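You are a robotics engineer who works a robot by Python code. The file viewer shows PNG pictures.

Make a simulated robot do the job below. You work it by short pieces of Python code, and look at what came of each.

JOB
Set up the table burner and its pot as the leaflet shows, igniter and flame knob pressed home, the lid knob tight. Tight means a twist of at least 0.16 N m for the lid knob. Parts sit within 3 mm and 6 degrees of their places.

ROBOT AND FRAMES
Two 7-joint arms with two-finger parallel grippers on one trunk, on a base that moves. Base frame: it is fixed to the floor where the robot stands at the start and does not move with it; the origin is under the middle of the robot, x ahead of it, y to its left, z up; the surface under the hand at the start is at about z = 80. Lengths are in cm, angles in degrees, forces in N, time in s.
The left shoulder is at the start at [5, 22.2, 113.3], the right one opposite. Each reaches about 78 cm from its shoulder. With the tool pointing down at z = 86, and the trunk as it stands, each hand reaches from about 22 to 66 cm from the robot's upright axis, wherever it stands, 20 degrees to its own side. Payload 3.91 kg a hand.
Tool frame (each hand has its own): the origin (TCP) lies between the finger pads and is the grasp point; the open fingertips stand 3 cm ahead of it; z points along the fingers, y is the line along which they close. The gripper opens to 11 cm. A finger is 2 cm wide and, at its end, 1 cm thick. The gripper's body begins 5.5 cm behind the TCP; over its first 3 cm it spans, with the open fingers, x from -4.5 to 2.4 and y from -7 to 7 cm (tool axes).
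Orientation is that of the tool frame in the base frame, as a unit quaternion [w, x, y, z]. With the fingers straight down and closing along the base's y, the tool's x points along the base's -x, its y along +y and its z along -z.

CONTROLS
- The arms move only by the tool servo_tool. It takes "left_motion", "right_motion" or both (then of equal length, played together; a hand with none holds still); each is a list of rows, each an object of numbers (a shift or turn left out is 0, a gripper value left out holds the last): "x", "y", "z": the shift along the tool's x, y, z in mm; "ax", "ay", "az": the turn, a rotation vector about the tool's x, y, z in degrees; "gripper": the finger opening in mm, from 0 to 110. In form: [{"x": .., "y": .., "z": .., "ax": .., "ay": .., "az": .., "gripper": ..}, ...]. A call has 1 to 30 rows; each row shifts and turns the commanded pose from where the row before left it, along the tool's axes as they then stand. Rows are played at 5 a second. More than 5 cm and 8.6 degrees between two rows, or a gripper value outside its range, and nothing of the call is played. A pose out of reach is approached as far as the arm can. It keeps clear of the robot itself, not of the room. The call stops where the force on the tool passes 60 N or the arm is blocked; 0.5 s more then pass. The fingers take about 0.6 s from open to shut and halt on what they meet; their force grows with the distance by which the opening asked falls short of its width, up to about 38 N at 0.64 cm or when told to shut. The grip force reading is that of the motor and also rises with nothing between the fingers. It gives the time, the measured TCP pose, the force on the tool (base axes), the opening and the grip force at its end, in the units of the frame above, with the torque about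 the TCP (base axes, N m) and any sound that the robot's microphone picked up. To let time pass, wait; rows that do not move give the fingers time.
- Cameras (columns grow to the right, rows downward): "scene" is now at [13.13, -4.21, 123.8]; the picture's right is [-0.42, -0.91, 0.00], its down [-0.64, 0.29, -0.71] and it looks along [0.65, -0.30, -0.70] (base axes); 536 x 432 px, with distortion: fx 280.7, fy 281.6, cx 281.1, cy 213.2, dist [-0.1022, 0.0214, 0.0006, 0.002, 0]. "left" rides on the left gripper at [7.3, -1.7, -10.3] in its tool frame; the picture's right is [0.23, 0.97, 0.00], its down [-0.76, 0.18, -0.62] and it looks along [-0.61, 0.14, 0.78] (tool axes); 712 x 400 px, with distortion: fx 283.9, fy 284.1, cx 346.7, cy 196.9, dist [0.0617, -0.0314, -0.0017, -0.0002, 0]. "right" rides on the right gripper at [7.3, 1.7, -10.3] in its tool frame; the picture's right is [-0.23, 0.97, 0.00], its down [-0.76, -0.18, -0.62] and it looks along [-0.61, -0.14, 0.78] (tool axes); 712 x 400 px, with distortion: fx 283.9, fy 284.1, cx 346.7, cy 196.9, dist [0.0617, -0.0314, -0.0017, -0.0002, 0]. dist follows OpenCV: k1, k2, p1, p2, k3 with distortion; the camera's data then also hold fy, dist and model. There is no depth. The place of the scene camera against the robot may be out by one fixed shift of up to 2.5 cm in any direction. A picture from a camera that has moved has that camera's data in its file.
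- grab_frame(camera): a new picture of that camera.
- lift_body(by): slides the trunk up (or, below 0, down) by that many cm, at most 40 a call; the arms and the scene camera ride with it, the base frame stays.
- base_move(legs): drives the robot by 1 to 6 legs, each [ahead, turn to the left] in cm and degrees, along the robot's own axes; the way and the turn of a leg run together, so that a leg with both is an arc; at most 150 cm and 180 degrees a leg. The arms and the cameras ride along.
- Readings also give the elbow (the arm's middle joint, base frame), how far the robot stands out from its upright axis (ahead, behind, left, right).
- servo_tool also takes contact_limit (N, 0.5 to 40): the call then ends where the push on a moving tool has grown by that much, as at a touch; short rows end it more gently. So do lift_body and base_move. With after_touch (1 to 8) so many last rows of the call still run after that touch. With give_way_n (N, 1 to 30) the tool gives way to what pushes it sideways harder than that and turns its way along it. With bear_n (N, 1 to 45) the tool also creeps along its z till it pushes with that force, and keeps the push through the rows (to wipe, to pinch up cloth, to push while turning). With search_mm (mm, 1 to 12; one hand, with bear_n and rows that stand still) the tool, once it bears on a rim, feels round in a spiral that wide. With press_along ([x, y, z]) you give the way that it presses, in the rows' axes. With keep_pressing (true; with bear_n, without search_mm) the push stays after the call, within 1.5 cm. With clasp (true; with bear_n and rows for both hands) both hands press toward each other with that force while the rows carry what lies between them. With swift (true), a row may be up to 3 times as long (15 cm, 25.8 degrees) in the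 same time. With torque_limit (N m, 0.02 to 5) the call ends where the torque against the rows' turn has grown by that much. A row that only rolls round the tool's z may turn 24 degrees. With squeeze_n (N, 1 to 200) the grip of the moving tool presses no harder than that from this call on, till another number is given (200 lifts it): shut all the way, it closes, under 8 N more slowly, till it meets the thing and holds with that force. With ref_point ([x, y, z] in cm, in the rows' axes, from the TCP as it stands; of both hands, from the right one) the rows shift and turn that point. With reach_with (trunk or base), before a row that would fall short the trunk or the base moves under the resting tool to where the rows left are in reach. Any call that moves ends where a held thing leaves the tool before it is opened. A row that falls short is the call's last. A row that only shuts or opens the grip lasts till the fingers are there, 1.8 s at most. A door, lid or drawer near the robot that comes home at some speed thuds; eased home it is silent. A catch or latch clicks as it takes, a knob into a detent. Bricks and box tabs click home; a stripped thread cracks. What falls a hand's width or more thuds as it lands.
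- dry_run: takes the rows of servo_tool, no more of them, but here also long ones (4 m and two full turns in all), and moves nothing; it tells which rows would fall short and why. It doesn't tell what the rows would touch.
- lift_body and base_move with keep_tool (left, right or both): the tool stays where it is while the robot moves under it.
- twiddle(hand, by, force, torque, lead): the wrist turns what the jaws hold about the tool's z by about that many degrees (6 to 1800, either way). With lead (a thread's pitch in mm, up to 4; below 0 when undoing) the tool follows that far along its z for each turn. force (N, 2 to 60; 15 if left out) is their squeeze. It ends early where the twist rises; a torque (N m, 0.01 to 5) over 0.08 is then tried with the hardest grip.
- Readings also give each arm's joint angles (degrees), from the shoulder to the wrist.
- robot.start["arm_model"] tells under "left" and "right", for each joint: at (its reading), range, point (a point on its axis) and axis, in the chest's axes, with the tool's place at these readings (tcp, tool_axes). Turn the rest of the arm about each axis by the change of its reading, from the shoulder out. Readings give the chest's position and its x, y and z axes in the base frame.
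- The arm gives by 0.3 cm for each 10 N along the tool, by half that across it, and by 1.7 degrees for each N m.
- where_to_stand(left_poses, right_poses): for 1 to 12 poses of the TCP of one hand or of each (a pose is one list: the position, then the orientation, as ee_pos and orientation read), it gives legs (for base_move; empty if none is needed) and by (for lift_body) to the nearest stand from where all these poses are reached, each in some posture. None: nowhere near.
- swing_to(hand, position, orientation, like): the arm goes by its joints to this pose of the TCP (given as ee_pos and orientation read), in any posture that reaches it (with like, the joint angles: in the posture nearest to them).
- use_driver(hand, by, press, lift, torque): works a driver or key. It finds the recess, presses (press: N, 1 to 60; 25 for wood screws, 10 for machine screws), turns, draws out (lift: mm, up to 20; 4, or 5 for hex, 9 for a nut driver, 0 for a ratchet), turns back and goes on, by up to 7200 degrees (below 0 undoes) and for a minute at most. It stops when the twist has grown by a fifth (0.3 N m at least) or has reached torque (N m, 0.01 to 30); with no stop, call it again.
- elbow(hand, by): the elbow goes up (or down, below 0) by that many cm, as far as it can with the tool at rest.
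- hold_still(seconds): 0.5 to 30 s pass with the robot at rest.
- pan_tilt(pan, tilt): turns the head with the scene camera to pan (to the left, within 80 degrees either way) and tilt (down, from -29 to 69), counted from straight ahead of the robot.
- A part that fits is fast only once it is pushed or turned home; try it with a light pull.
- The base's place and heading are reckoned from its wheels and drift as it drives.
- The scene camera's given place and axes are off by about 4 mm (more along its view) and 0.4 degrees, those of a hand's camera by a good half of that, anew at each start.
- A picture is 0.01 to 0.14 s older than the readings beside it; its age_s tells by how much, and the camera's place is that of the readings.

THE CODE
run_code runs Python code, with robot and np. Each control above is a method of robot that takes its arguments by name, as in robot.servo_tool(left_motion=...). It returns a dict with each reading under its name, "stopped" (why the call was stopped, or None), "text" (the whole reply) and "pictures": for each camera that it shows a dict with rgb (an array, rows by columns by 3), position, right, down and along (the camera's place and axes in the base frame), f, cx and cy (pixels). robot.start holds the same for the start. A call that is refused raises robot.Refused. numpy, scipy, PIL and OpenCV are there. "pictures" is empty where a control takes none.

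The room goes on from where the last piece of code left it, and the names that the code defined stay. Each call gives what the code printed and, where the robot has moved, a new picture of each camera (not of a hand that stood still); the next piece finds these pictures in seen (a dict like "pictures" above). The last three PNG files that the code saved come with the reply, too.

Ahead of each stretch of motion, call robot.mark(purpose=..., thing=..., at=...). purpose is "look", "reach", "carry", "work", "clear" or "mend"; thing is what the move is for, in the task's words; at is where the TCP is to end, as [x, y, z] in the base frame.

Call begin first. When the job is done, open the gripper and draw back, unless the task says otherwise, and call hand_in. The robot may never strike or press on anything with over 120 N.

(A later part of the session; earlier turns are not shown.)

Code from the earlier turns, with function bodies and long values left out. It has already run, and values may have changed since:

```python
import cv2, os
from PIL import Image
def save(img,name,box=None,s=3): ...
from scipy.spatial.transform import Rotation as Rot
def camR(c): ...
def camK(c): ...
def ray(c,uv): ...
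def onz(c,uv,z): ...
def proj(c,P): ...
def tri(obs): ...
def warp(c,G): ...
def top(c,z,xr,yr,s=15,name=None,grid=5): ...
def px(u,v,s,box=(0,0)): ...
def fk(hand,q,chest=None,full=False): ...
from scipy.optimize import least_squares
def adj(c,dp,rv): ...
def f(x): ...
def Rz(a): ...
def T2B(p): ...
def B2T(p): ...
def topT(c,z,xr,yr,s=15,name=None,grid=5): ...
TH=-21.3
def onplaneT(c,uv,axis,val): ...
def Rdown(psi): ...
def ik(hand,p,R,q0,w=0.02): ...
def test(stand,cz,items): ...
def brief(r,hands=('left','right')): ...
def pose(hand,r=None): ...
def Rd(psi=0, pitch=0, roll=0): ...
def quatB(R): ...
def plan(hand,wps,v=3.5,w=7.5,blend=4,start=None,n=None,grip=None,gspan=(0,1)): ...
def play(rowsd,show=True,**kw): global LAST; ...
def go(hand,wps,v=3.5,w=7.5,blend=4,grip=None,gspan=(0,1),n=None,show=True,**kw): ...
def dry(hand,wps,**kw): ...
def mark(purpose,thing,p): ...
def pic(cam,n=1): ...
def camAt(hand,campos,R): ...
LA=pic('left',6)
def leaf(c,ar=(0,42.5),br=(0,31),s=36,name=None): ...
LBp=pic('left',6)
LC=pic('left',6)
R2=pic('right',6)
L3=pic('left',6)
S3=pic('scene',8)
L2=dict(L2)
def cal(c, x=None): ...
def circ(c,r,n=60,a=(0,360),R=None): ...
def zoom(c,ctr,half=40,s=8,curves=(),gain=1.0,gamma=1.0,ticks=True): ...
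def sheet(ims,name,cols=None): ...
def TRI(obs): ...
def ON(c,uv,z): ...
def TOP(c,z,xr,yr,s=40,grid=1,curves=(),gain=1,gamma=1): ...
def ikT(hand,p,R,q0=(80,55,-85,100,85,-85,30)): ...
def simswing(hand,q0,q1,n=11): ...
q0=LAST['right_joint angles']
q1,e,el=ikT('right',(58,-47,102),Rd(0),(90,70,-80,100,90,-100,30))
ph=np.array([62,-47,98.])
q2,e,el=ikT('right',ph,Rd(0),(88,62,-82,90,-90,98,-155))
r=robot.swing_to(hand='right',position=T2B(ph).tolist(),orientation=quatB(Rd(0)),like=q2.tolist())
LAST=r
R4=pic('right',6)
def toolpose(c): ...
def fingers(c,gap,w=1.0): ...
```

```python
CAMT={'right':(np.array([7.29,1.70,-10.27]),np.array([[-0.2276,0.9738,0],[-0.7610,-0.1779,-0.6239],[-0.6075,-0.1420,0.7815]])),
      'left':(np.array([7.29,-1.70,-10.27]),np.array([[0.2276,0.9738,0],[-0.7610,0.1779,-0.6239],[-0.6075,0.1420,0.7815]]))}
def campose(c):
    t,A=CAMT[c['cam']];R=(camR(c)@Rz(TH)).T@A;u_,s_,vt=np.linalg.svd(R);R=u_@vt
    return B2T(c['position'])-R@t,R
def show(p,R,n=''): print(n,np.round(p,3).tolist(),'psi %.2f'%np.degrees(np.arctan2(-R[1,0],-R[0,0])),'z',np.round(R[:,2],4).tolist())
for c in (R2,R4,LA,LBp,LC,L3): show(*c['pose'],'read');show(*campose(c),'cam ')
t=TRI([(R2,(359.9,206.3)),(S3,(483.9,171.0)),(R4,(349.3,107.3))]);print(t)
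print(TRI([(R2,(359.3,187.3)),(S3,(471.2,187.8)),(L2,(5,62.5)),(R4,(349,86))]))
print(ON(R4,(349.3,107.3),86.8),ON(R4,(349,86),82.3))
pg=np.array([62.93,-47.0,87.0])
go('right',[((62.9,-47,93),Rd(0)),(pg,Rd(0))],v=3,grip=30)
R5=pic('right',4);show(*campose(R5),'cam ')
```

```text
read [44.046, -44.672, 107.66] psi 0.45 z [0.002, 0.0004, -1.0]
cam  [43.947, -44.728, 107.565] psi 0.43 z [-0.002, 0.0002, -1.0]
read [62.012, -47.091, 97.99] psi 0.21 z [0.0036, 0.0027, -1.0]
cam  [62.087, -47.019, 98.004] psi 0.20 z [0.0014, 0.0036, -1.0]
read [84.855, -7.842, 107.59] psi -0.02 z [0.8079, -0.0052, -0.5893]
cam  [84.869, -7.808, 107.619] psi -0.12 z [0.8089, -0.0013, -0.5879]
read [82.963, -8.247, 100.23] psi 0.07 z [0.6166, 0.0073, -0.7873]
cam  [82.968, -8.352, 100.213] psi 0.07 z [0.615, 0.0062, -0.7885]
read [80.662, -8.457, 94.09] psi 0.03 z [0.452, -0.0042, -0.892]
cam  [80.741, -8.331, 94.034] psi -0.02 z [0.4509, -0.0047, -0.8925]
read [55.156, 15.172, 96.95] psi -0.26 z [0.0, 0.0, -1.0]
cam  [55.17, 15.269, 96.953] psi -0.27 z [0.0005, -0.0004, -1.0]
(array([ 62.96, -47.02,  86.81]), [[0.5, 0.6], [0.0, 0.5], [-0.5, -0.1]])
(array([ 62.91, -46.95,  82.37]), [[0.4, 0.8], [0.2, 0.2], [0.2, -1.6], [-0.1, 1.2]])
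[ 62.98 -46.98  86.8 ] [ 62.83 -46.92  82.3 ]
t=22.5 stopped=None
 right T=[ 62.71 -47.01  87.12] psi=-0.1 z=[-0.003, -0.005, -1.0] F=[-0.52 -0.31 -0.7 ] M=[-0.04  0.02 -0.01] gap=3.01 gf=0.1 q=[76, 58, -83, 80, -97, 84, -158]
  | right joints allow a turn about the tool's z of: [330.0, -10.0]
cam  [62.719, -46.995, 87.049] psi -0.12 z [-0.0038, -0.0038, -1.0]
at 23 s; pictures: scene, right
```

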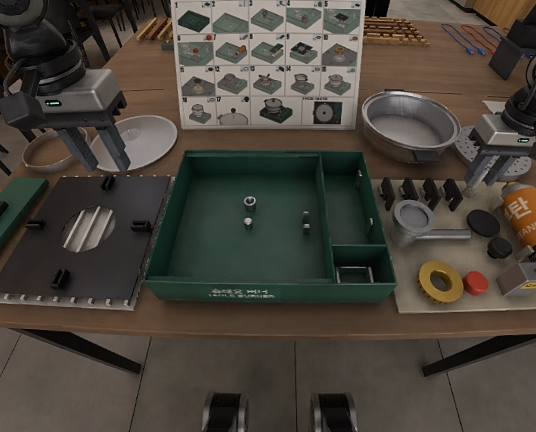

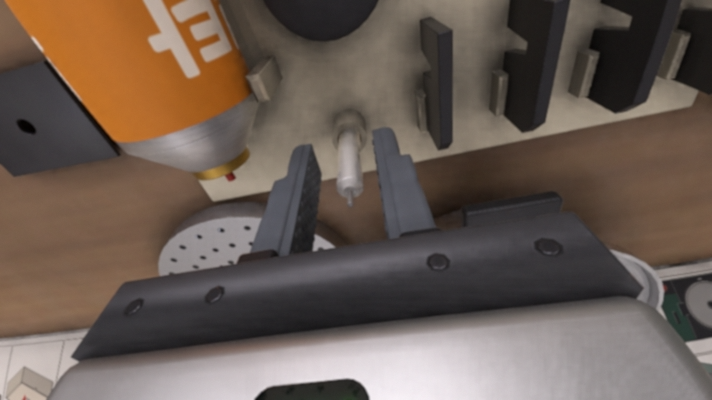

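```python
CMD={}
def apply(pR,rows):
    p,R=pR;p=p.copy()
    for row in rows:
        p=p+R@np.array([row.get(k,0) for k in 'xyz'])/10;R=R@Rot.from_rotvec(np.radians([row.get(k,0) for k in ('ax','ay','az')])).as_matrix()
    return p,R
def sync(hand,c=None):
    CMD[hand]=pose(hand)
_plan=plan
def plan(hand,wps,*a,start=None,**k): return _plan(hand,wps,*a,start=start or CMD[hand],**k)
def play(rowsd,show=True,**kw):
    global LAST
    n=max(len(x) for x in rowsd.values())
    rowsd={h:x+[{'x':0}]*(n-len(x)) for h,x in rowsd.items()}
    for i in range(0,n,30):
        r=robot.servo_tool(**{h+'_motion':x[i:i+30] for h,x in rowsd.items()},**kw);LAST=r
        for h,x in rowsd.items():
            CMD[h]=apply(CMD[h],x[i:i+30])
            if r['stopped'] or any(k in kw for k in ('bear_n','give_way_n','ref_point')): sync(h)
        if r['stopped']: break
    if show:
        brief(r,tuple(rowsd))
        for h in rowsd: print('  cmd-meas',CMD[h][0]-pose(h)[0],np.degrees(Rot.from_matrix(CMD[h][1]@pose(h)[1].T).as_rotvec()))
    return r
CMD['right']=(np.array([62.85,-46.95,87.01]),Rot.from_rotvec([-0.0027,0.0036,-0.0036]).as_matrix()@Rd(0))
CMD['left']=campose(L3)
def grip(hand,mm,n=1,**kw): return play({hand:[{'gripper':mm}]+[{'x':0}]*(n-1)},**kw)
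def inTool(c,P): p,R=campose(c);return (np.array(P)-p)@R
def fromTool(c,P): p,R=campose(c);return p+np.array(P)@R.T
grip('right',0,squeeze_n=30)
R6=pic('right',4);show(*campose(R6),'cam ')
mark('carry','igniter',(58.2,-4.2,90.5))
go('right',[((62.85,-46.95,98),None),((58.2,-12,98),Rd(0)),((58.15,-4.15,96.5),Rd(0)),((58.15,-4.15,91),Rd(0))],blend=4,v=4)
R7=pic('right',6);L7=pic('left',6);S7=pic('scene',6);show(*campose(R7),'cam ')
```

```text
t=23.7 stopped=None
 right T=[ 62.75 -46.91  87.14] psi=-0.1 z=[-0.004, 0.001, -1.0] F=[-1.06  2.16 -0.3 ] M=[ 0.1   0.02 -0.02] gap=1.09 gf=25.3 q=[76, 58, -83, 80, -96, 84, -158]
  | right joints allow a turn about the tool's z of: [330.0, -10.0]
  cmd-meas [ 0.1  -0.04 -0.13] [-0.23 -0.04 -0.08]
cam  [62.814, -46.994, 87.038] psi -0.03 z [-0.0027, 0.0015, -1.0]
t=27.5 stopped=None
 right T=[58.25 -4.03 90.99] psi=-0.1 z=[-0.002, -0.002, -1.0] F=[ 0.22 -0.02  0.  ] M=[-0.04 -0.01  0.03] gap=1.08 gf=25.2 q=[83, 2, -87, 75, -97, 91, -107]
  | right joints allow a turn about the tool's z of: [280.0, -60.0]
  cmd-meas [-0.1  -0.13  0.01] [ 0.13 -0.09  0.13]
cam  [58.308, -4.003, 90.899] psi -0.07 z [-0.0029, -0.0002, -1.0]
at 27 s; pictures: scene, right
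```

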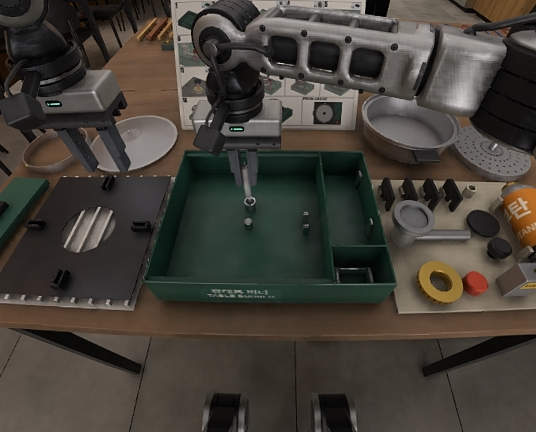

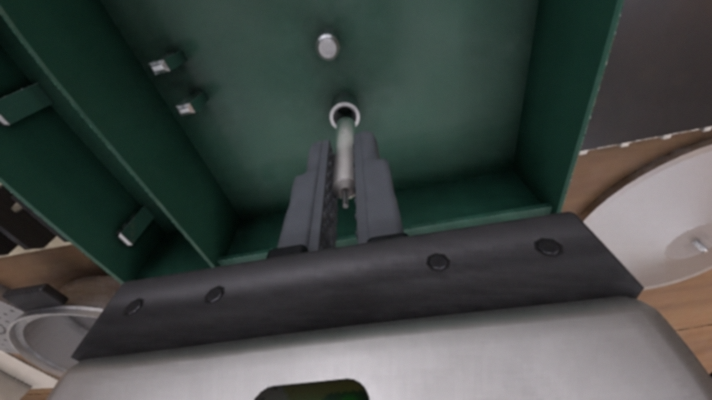

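```python
so_=np.array([58.35,-4.15,82.85])
ft=fromTool(R7,(-0.13,0,6.85));tp=fromTool(R7,(-0.13,0,0.25));print(ft,tp)
cur=[circ(so_,1.0),circ(ft,0.55),circ(tp,0.55)]
sheet([zoom(R7,(344,130),40,10,cur,gamma=.8),zoom(L7,(80,70),40,10,cur,gamma=.8),zoom(R7,(344,130),40,10,gamma=.8),zoom(L7,(80,70),40,10,gamma=.8)],'a.png',2)
```

```text
[58.42 -4.   84.05] [58.44 -4.   90.65]
at 27 s; pictures: a.png
```

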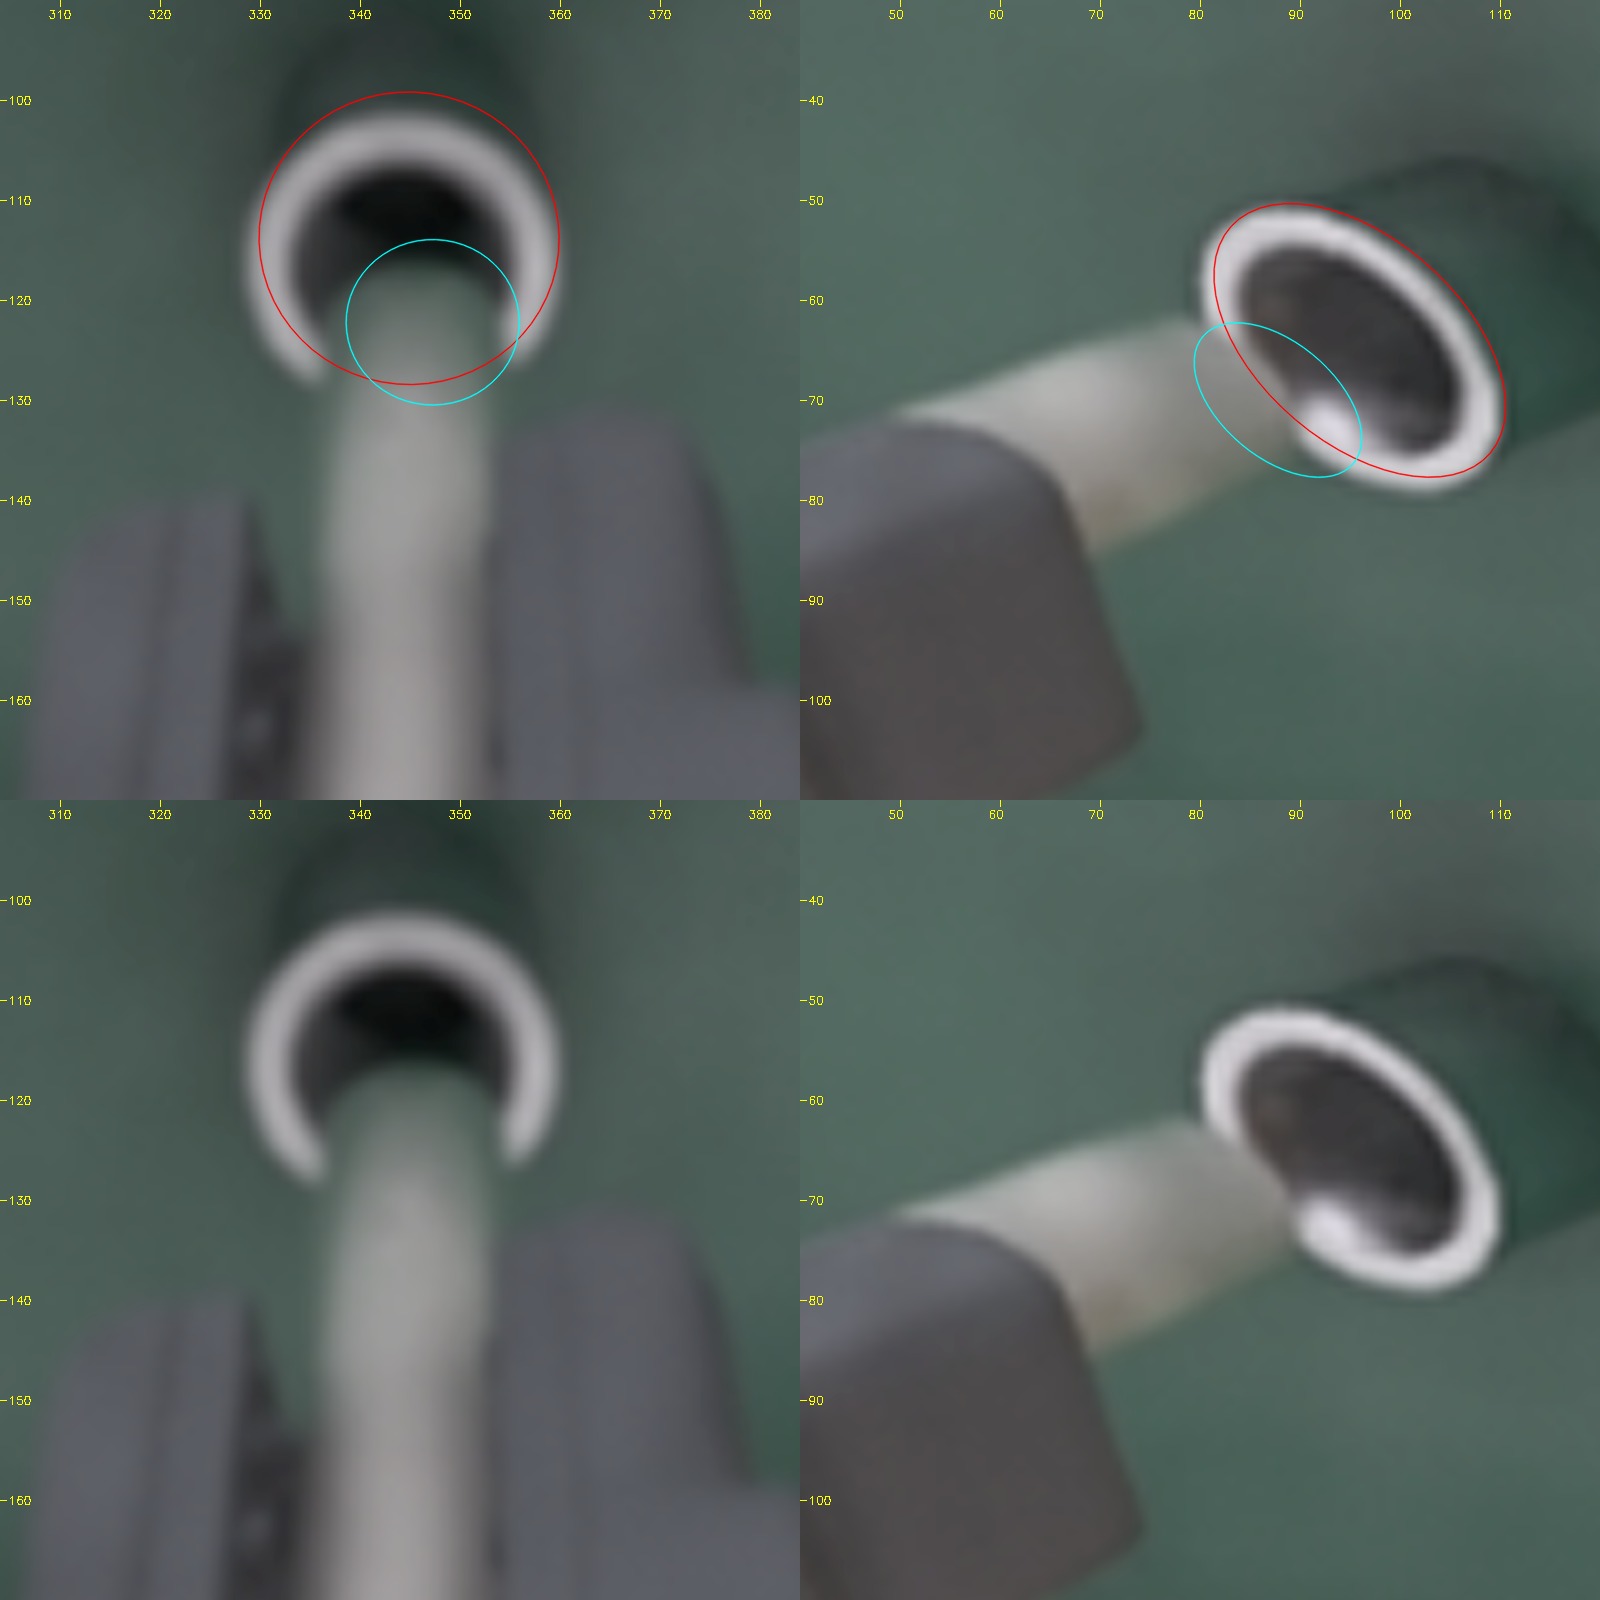

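```python
a=TRI([(R7,(344.4,116.2)),(L7,(95.0,64.8))]);b=TRI([(R7,(344.8,124.2)),(L7,(82.3,69.8))]);print(a,b,inTool(R7,b[0]))
cur=[circ(a[0],1.03),circ(b[0],0.53),circ(b[0]+[0,0,2],0.55)]
sheet([zoom(R7,(344,130),30,12,cur,gamma=.8),zoom(L7,(85,70),30,12,cur,gamma=.8)],'a.png',2)
```

```text
(array([58.41, -4.2 , 82.91]), [[-0.1, -0.5], [0.0, 0.4]]) (array([58.35, -4.15, 84.38]), [[-0.0, -0.2], [0.0, 0.1]]) [-0.06 -0.14  6.52]
at 27 s; pictures: a.png
```

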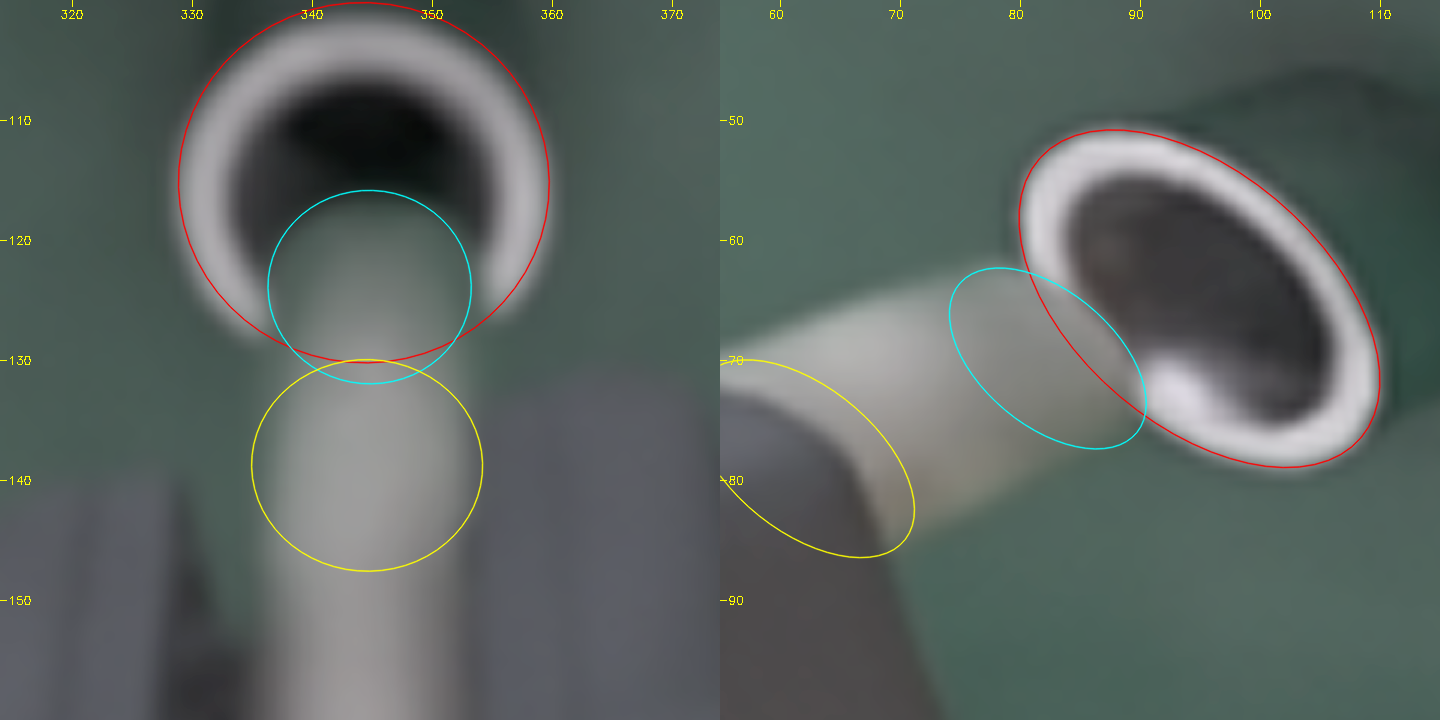

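```python
def rel(hand,d,R=None): p,R0_=CMD[hand];return (p+np.array(d,float),R0_ if R is None else R)
def down(hand,dist,step=4,dxy=(0,0),show=True,**kw):
    p,R=CMD[hand];n=int(np.ceil(dist*10/step));rows=[]
    for i in range(n):
        d=np.array([0,0,-dist/n])+(np.r_[dxy,0]/2 if i<2 else 0);t=R.T@d*10
        rows.append(dict(x=float(t[0]),y=float(t[1]),z=float(t[2])))
    return play({hand:rows},show=show,**kw)
mark('work','igniter',(58.3,-4.1,87.1))
down('right',4.2,step=3,dxy=(0.04,-0.06),contact_limit=7);
```

```text
t=30.9 stopped=stopped in row 14 (right hand): the force on the tool changed by as much as was asked; the commanded pose now lies on the row's line, as far along as the tool got
 right T=[58.34 -4.14 87.47] psi=-0.1 z=[-0.002, -0.0, -1.0] F=[0.33 1.63 0.9 ] M=[ 0.02 -0.02 -0.01] gap=1.08 gf=25.0 q=[80, 2, -90, 74, -99, 87, -108]
  | right joints allow a turn about the tool's z of: [300.0, -60.0]
  | heard: snap
  | stopped in row 14 (right hand): the force on the tool changed by as much as was asked; the commanded pose now lies on the row's line, as far along as the tool got
  cmd-meas [0. 0. 0.] [0. 0. 0.]
at 31 s; pictures: scene, right
```

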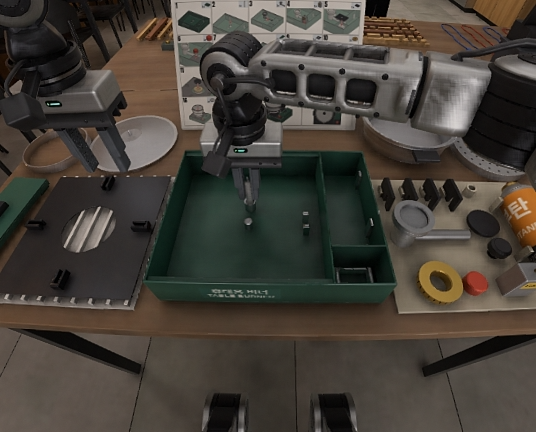

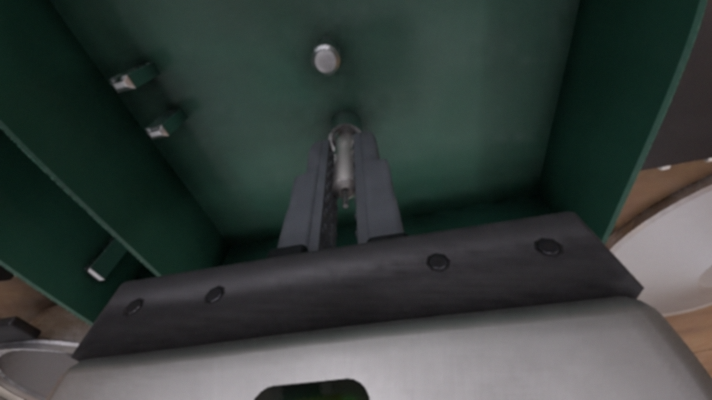

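```python
down('right',1.0,step=2,contact_limit=18);
z0=pose('right')[0][2]
R8=pic('right',3);print(campose(R8)[0])
```

```text
t=32.6 stopped=stopped in row 5 (right hand): the force on the tool changed by as much as was asked; the commanded pose now lies on the row's line, as far along as the tool got
 right T=[58.34 -4.13 87.47] psi=-0.1 z=[-0.002, -0.0, -1.0] F=[ 0.87 -0.3   3.1 ] M=[ 0.    0.   -0.02] gap=1.08 gf=25.6 q=[80, 2, -90, 74, -99, 87, -108]
  | right joints allow a turn about the tool's z of: [300.0, -60.0]
  | stopped in row 5 (right hand): the force on the tool changed by as much as was asked; the commanded pose now lies on the row's line, as far along as the tool got
  cmd-meas [0. 0. 0.] [0. 0. 0.]
[58.29 -4.11 87.45]
at 33 s; pictures: scene
```

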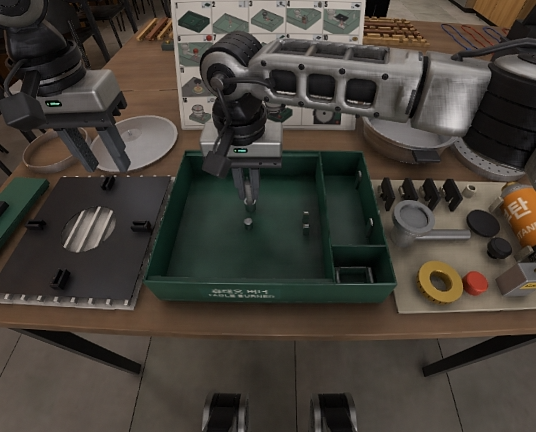

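```python
play({'right':[{'z':-1.1},{'z':-1.1},{'x':0},{'x':0},{'x':0}]});
```

```text
t=33.7 stopped=None
 right T=[58.33 -4.14 87.47] psi=-0.1 z=[0.0, 0.0, -1.0] F=[ 2.47  4.4  -3.2 ] M=[ 0.09 -0.13  0.01] gap=1.08 gf=26.1 q=[80, 2, -90, 74, -99, 87, -108]
  | right joints allow a turn about the tool's z of: [290.0, -60.0]
  cmd-meas [0.01 0.01 0.22] [-0.02  0.11 -0.  ]
at 34 s; pictures: scene
```

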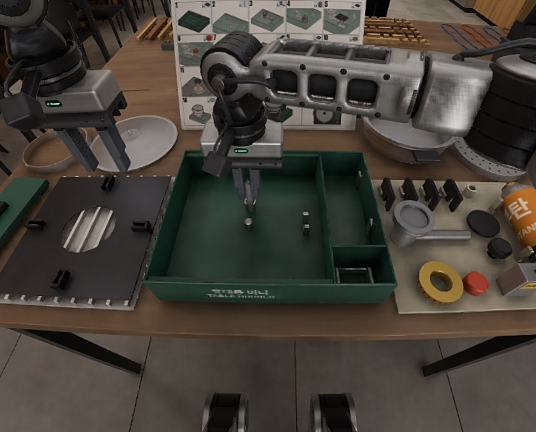

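```python
from scipy.ndimage import map_coordinates, gaussian_filter
def edgefit(model,x0,views,search=(4,3,2),thr=4,verbose=True,prior=None,sig=0.6):
    # model(x) -> list of 3D curves; views: list of (camera, [curve indices] or None)
    x=np.array(x0,float);ims=[gaussian_filter(c['rgb'].astype(float),(sig,sig,0)) for c,_ in views];cams=[cal(c) for c,_ in views]
    for sr in search:
        data=[]
        cs=model(x)
        for im,cm,(c,idx) in zip(ims,cams,views):
            for k in (range(len(cs)) if idx is None else idx):
                uv=proj(cm,cs[k]);t=np.gradient(uv,axis=0);t/=np.linalg.norm(t,axis=1)[:,None]+1e-9;n=np.stack([-t[:,1],t[:,0]],1)
                s=np.arange(-sr-1,sr+1.01,0.25);q=np.nan_to_num(uv[:,None]+n[:,None]*s[None,:,None],nan=-50)
                pr=np.stack([map_coordinates(im[...,ch],[q[...,1],q[...,0]],order=1,mode='nearest') for ch in range(3)],-1)
                g=np.linalg.norm(pr[:,4:]-pr[:,:-4],axis=-1);ss=s[2:-2]
                gw=g*np.exp(-0.5*(ss/(sr*1.2))**2);j=gw.argmax(1);ok=(j>0)&(j<len(ss)-1)&(g.max(1)>thr)&(uv[:,0]>2)&(uv[:,1]>2)&(uv[:,0]<im.shape[1]-3)&(uv[:,1]<im.shape[0]-3)
                off=np.zeros(len(uv))
                for i in np.where(ok)[0]:
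                    a,b=max(0,j[i]-4),min(len(ss),j[i]+5);w=np.maximum(g[i,a:b]-0.6*g[i,j[i]],0);off[i]=(w*ss[a:b]).sum()/w.sum()
                data.append((cm,k,ok,uv+n*off[:,None],n))
        def f(x):
            cs=model(x);o=[np.nan_to_num(((proj(cm,cs[k])-e)*n).sum(1)[ok]) for cm,k,ok,e,n in data]
            if prior is not None: o.append((x-np.array(x0))/np.array(prior))
            return np.concatenate(o)
        so=least_squares(f,x,loss='cauchy',f_scale=0.4);x=so.x
    if verbose:
        cs=model(x);print(np.round(x,3).tolist(),[(int(ok.sum()),round(float(np.median(np.abs(((proj(cm,cs[k])-e)*n).sum(1)[ok]))),2) if ok.any() else None) for cm,k,ok,e,n in data])
    return x
def line(a,b,n=20): return np.linspace(np.array(a,float),np.array(b,float),n)
h=TRI([(R2,(487,104.5)),(S3,(412.5,214))]);print(h)
m=lambda x:[circ(x[:3],x[3]),circ(x[:3],x[4])]
xb=edgefit(m,[*h[0],3.3,2.3],[(R2,None),(S3,None),(L2,None)])
pin=TRI([(R7,(328,46.5)),(R8,(326,60)),(L2,(401.3,78.7))]);print('peg',pin)
sheet([zoom(R2,(460,100),(80,45),5,m(xb)),zoom(S3,(430,222),(50,28),8,m(xb)),zoom(L2,(130,25),(80,45),5,m(xb)),zoom(R8,(240,90),(133,75),3,[pin[0]])],'a.png',2)
```

```text
(array([ 52.29, -30.36,  86.59]), [[2.0, 5.0], [1.1, 3.7]])
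[52.618, -30.563, 86.49, 3.249, 2.371] [(48, 0.28), (46, 0.6), (58, 0.25), (60, 0.4), (27, 0.31), (26, 1.89)]
peg (array([54.17, -4.15, 82.87]), [[-0.2, -1.6], [0.1, 0.1], [-0.3, 0.6]])
at 34 s; pictures: a.png
```

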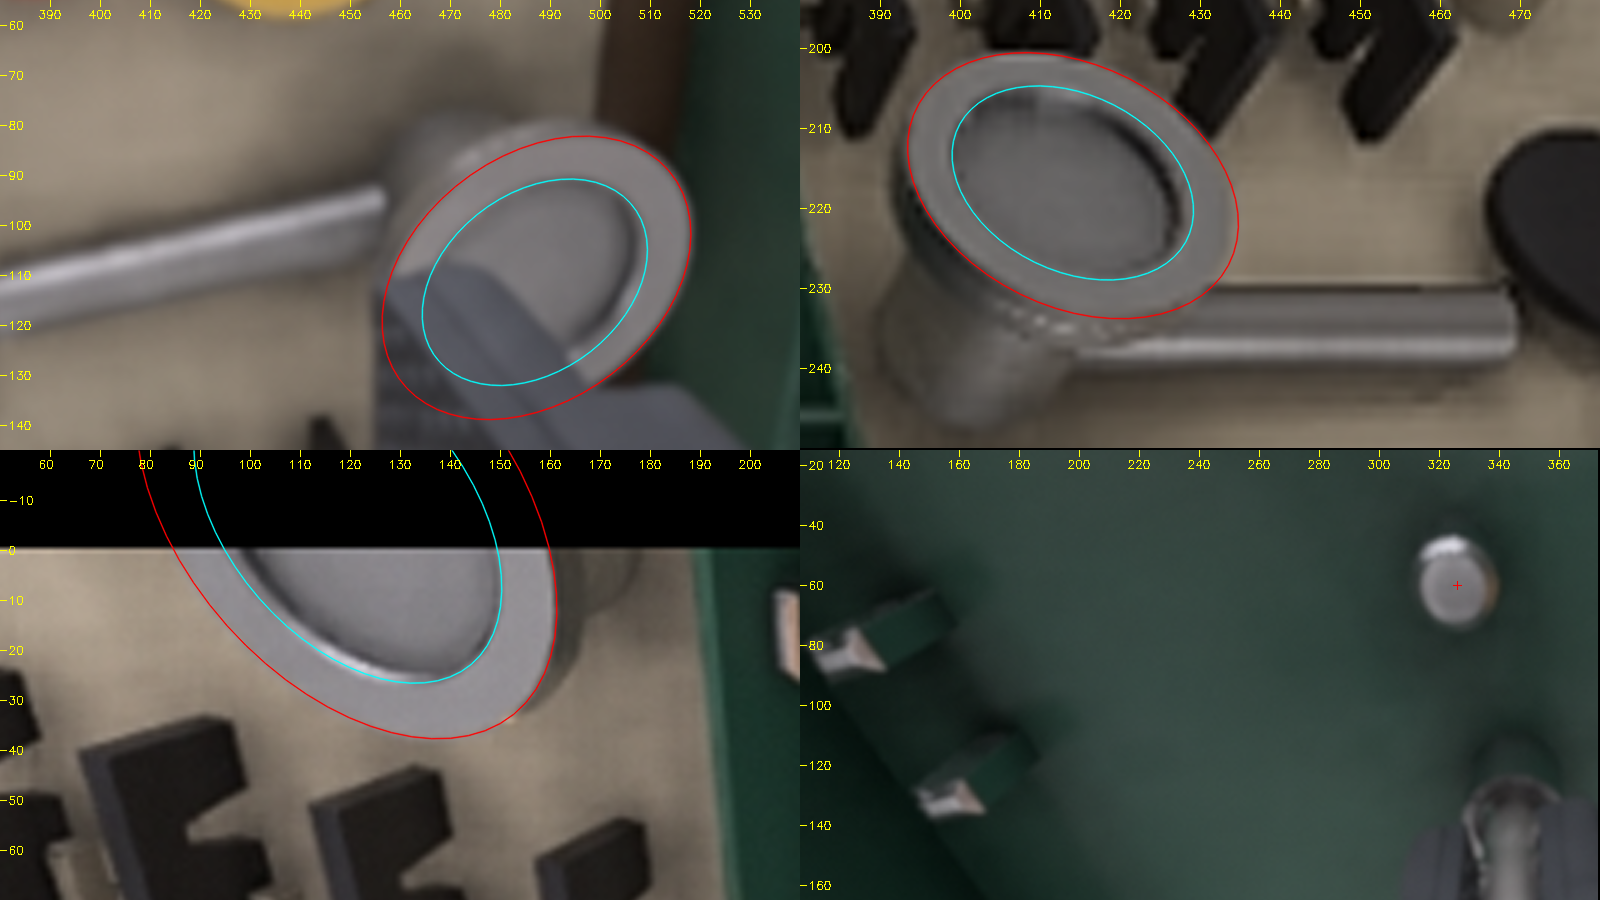

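```python
mark('clear','igniter',(58.3,-4.1,94))
rows=[{'gripper':25},{'x':0}]
play({'right':rows},show=False)
mark('reach','burner',(52.6,-30.55,87.6))
go('right',[((58.3,-4.2,95),Rd(0)),((52.6,-30.55,95),Rd(0)),((52.6,-30.55,92.5),Rd(0))],blend=4,v=4,grip=74,gspan=(0.3,1))
R9=pic('right',6);L9=pic('left',4);show(*campose(R9))
xb=edgefit(m,xb,[(R2,None),(S3,None),(L2,[0]),(R9,None)]);xb9=edgefit(lambda x:m([x[0],x[1],xb[2],x[2],x[3]]),xb[[0,1,3,4]],[(R9,None)])
sheet([TOP(R9,81.6,(46,60),(-45,-24),s=50,curves=[line((xb[0],-30,0),(xb[0],-45,0))]),zoom(R9,(340,130),(105,70),5,m(xb)),TOP(R8,83.2,(48,62),(-18,3),s=50),zoom(L9,(80,70),(105,70),5)],'a.png',2)
```

```text
t=37.5 stopped=None
 right T=[ 52.4  -30.73  92.26] psi=-0.1 z=[0.002, 0.002, -1.0] F=[ 0.01 -0.85  0.  ] M=[-0.02 -0.02 -0.02] gap=7.41 gf=0.1 q=[81, 55, -84, 116, -95, 91, -119]
  | right joints allow a turn about the tool's z of: [290.0, -50.0]
  cmd-meas [0.2  0.18 0.24] [-0.13  0.09  0.13]
 [52.546, -30.751, 92.247] psi -0.20 z [0.0021, 0.0045, -1.0]
[52.8, -30.516, 86.369, 3.286, 2.385] [(51, 0.73), (46, 1.3), (57, 0.45), (60, 0.56), (23, 0.91), (55, 0.27), (57, 0.19)]
[52.817, -30.509, 3.284, 2.39] [(56, 0.16), (55, 0.08)]
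at 37 s; pictures: scene, right
```

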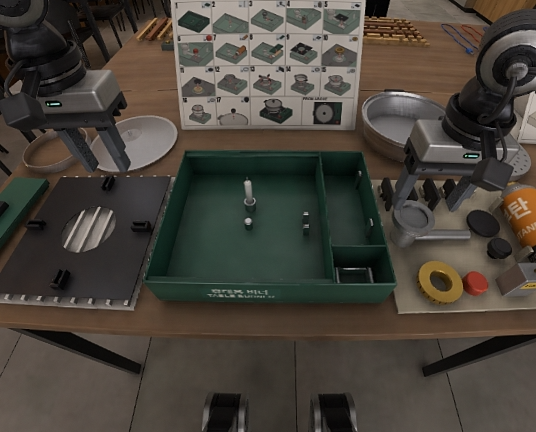

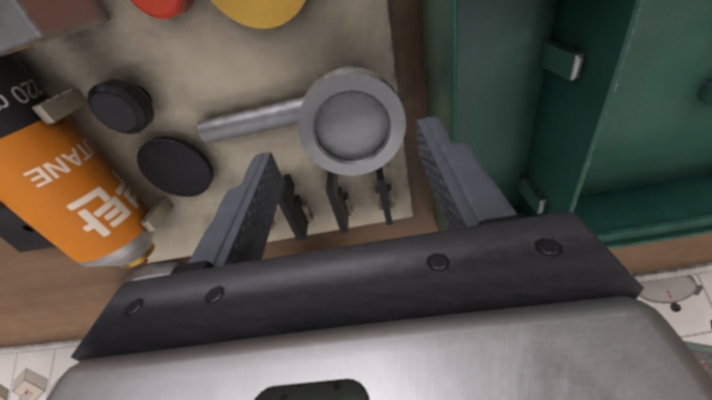

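View /workdir/runs/start0/a.png

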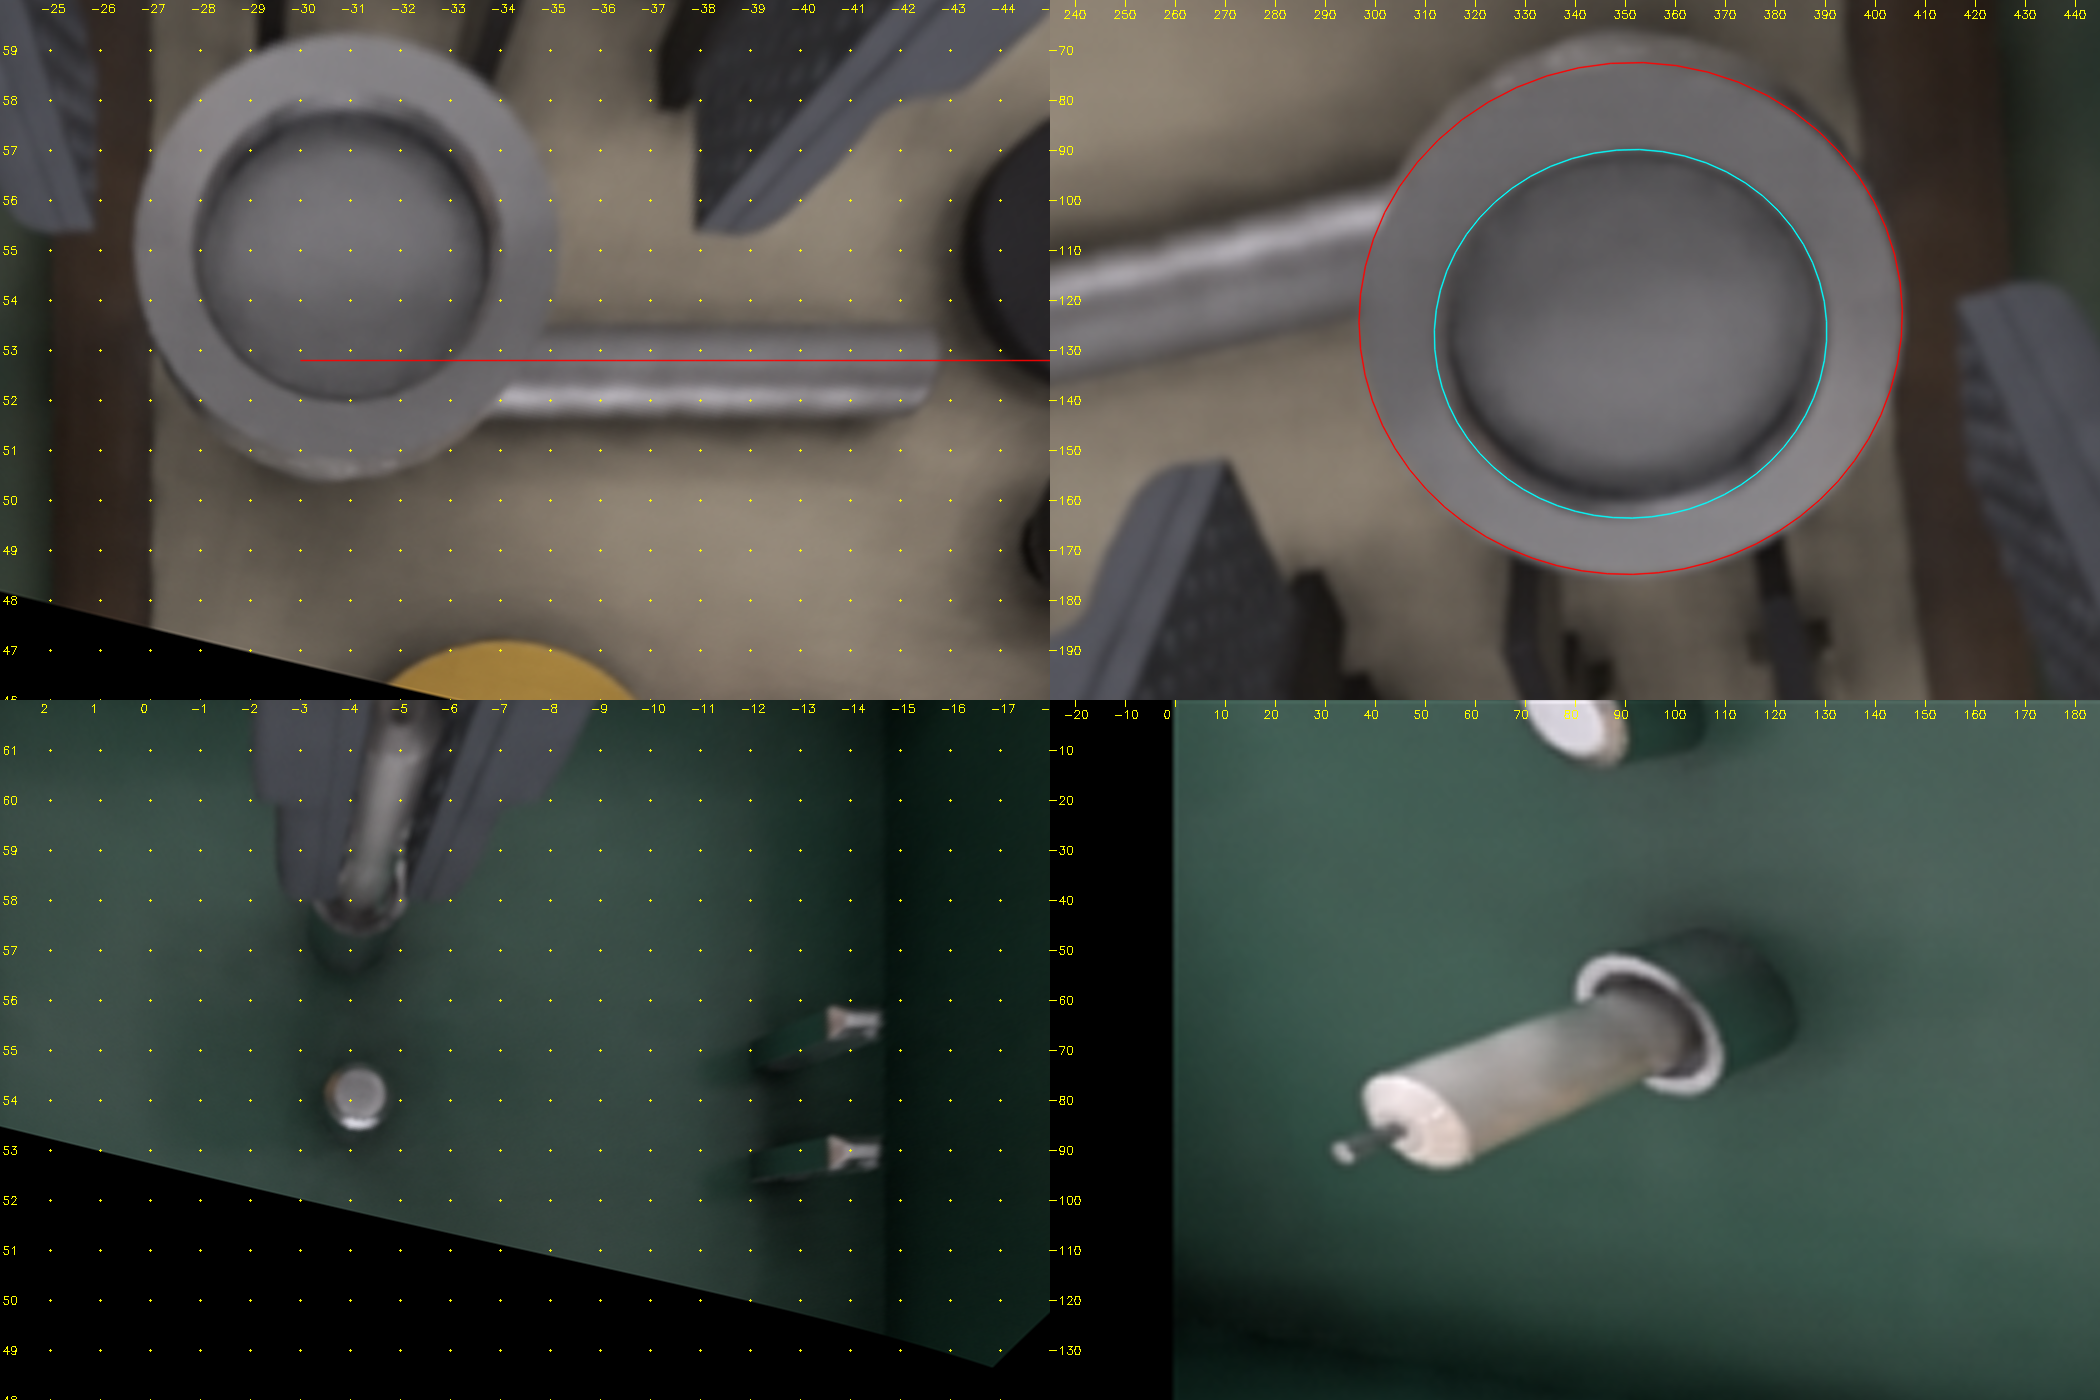

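```python
def sheet(ims,name,cols=None,maxw=1700):
    cols=cols or len(ims);h=max(i.shape[0] for i in ims);w=max(i.shape[1] for i in ims);rows=-(-len(ims)//cols)
    out=np.zeros((rows*h,cols*w,3),np.uint8)
    for k,i in enumerate(ims): out[k//cols*h:k//cols*h+i.shape[0],k%cols*w:k%cols*w+i.shape[1]]=i
    if max(out.shape[:2])>maxw: f_=maxw/max(out.shape[:2]);out=cv2.resize(out,None,fx=f_,fy=f_,interpolation=cv2.INTER_AREA)
    Image.fromarray(out).save(name)
def resync(c):
    CMD[c['cam']]=campose(c)
resync(R9)
go('right',[((52.75,-30.52,90.5),Rd(0)),((52.75,-30.52,87.6),Rd(0))],v=2.5,contact_limit=8)
grip('right',0,squeeze_n=30)
R10=pic('right',4);show(*campose(R10))
xh=edgefit(lambda x:m([x[0],x[1],x[2],3.275,2.38]),[52.77,-30.51,86.42],[(R10,[1])]+[(R10,[0])]);print(inTool(R10,xh))
mark('carry','burner',(54.15,-4.15,91.5))
go('right',[((52.75,-30.52,97),None),((53.4,-4.2,97),Rd(0.3)),((54.0,-4.2,91.5),Rd(0.3))],blend=3,v=4)
R11=pic('right',6);L11=pic('left',6);S11=pic('scene',6);show(*campose(R11))
```

```text
t=39.7 stopped=None
 right T=[ 52.71 -30.67  87.77] psi=0.3 z=[0.001, -0.006, -1.0] F=[-0.64 -0.57 -1.4 ] M=[0.01 0.01 0.04] gap=7.41 gf=0.0 q=[76, 54, -87, 114, -101, 87, -119]
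  | right joints allow a turn about the tool's z of: [290.0, -50.0]
  cmd-meas [ 0.04  0.15 -0.17] [ 0.34  0.06 -0.32]
t=40.7 stopped=None
 right T=[ 52.68 -30.67  87.76] psi=0.3 z=[0.001, -0.006, -1.0] F=[-0.47 -0.72 -0.3 ] M=[-0.01  0.04  0.  ] gap=6.38 gf=29.9 q=[76, 54, -87, 114, -101, 87, -119]
  | right joints allow a turn about the tool's z of: [290.0, -50.0]
  cmd-meas [ 0.07  0.15 -0.16] [ 0.34  0.06 -0.32]
 [52.806, -30.711, 87.681] psi 0.50 z [0.0024, -0.0083, -1.0]
[52.696, -30.72, 86.432] [(46, 0.73), (41, 1.01)]
[0.11 0.   1.25]
t=43.6 stopped=None
 right T=[53.75 -4.1  91.65] psi=0.4 z=[0.003, -0.006, -1.0] F=[ 0.13 -0.06 -1.8 ] M=[ 0.02 -0.02 -0.04] gap=6.38 gf=29.8 q=[84, 5, -88, 87, -96, 92, -98]
  | right joints allow a turn about the tool's z of: [280.0, -70.0]
  cmd-meas [ 0.25 -0.1  -0.15] [ 0.32  0.18 -0.14]
 [53.795, -3.993, 91.613] psi 0.46 z [0.0004, -0.0061, -1.0]
at 44 s; pictures: scene, right
```

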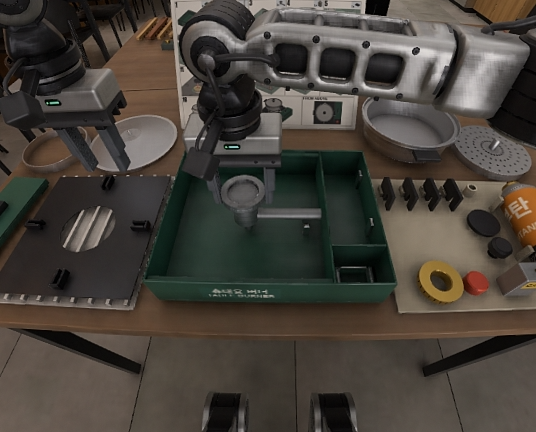

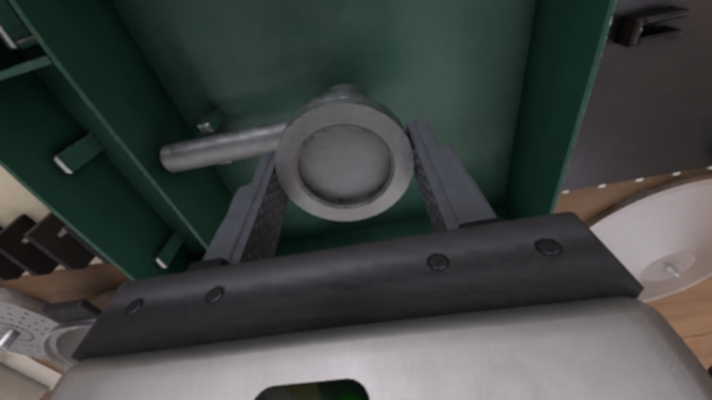

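```python
def blendpose(a,b,g):
    d=Rot.from_matrix(b[1]@a[1].T).as_rotvec();return a[0]+g*(b[0]-a[0]),Rot.from_rotvec(d*g).as_matrix()@a[1]
def setcam(c,pR):
    t,A=CAMT[c['cam']];p,R=pR;c['position']=T2B(p+R@t);M=(A@R.T)@Rz(TH).T;c['right'],c['down'],c['along']=M
def fuse(c,g=0.6,free=True):
    # the pose reading and the camera's place have their own noise: average them, and with the command when nothing is touched
    if c.get('fused'): return c
    meas=blendpose(campose(c),c['pose'],0.5)
    if free: CMD[c['cam']]=blendpose(CMD[c['cam']],meas,g);meas=blendpose(meas,CMD[c['cam']],0.5)
    setcam(c,meas);c['fused']=True;return c
for c in (R2,R4,R5,R6,R7,R8,R9,R10,L3,L7,L9,L11,LA,LBp,LC): fuse(c,free=False)
fuse(R11,0.8);show(*campose(R11))
def held(c,x):  # circle fit in tool axes
    return fromTool(c,x)
mt=lambda x:[fromTool(R11,circ(x[:3],3.25)),fromTool(R11,circ(x[:3],x[3]))]
xh=edgefit(mt,[0.1,0,1.25,2.38],[(R11,None)])
hc=fromTool(R11,xh[:3]);ft=fromTool(R11,xh[:3]+[0,0,6.1]);print(hc,ft)
peg=TRI([(R7,(328,46.5)),(R8,(326,60)),(L2,(401.3,78.7))]);print(peg,ON(R7,(328,46.5),82.85),ON(R8,(326,60),82.85))
cur=[circ(ft,1.9),circ(peg[0],0.5),circ(hc,3.25),circ(ft+[0,0,3],1.9)]
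sheet([zoom(R11,(290,145),(140,85),3,mt(xh)+cur[:2],gamma=.8),zoom(L11,(70,40),(84,51),5,cur,gamma=.8),zoom(S11,(270,205),(60,36),7,cur,gamma=.8),TOP(R11,85.7,(48,60),(-18,2),s=42,gamma=.8)],'a.png',2)
```

```text
[53.796, -4.064, 91.618] psi 0.43 z [0.0016, -0.0052, -1.0]
[0.06, -0.119, 1.049, 2.374] [(59, 0.2), (57, 0.12)]
[53.74 -4.19 90.57] [53.75 -4.22 84.47]
(array([54.16, -4.17, 82.92]), [[-0.1, -1.3], [-0.1, -0.3], [-0.3, 0.7]]) [54.24 -4.19 82.85] [54.19 -4.17 82.85]
at 44 s; pictures: a.png
```

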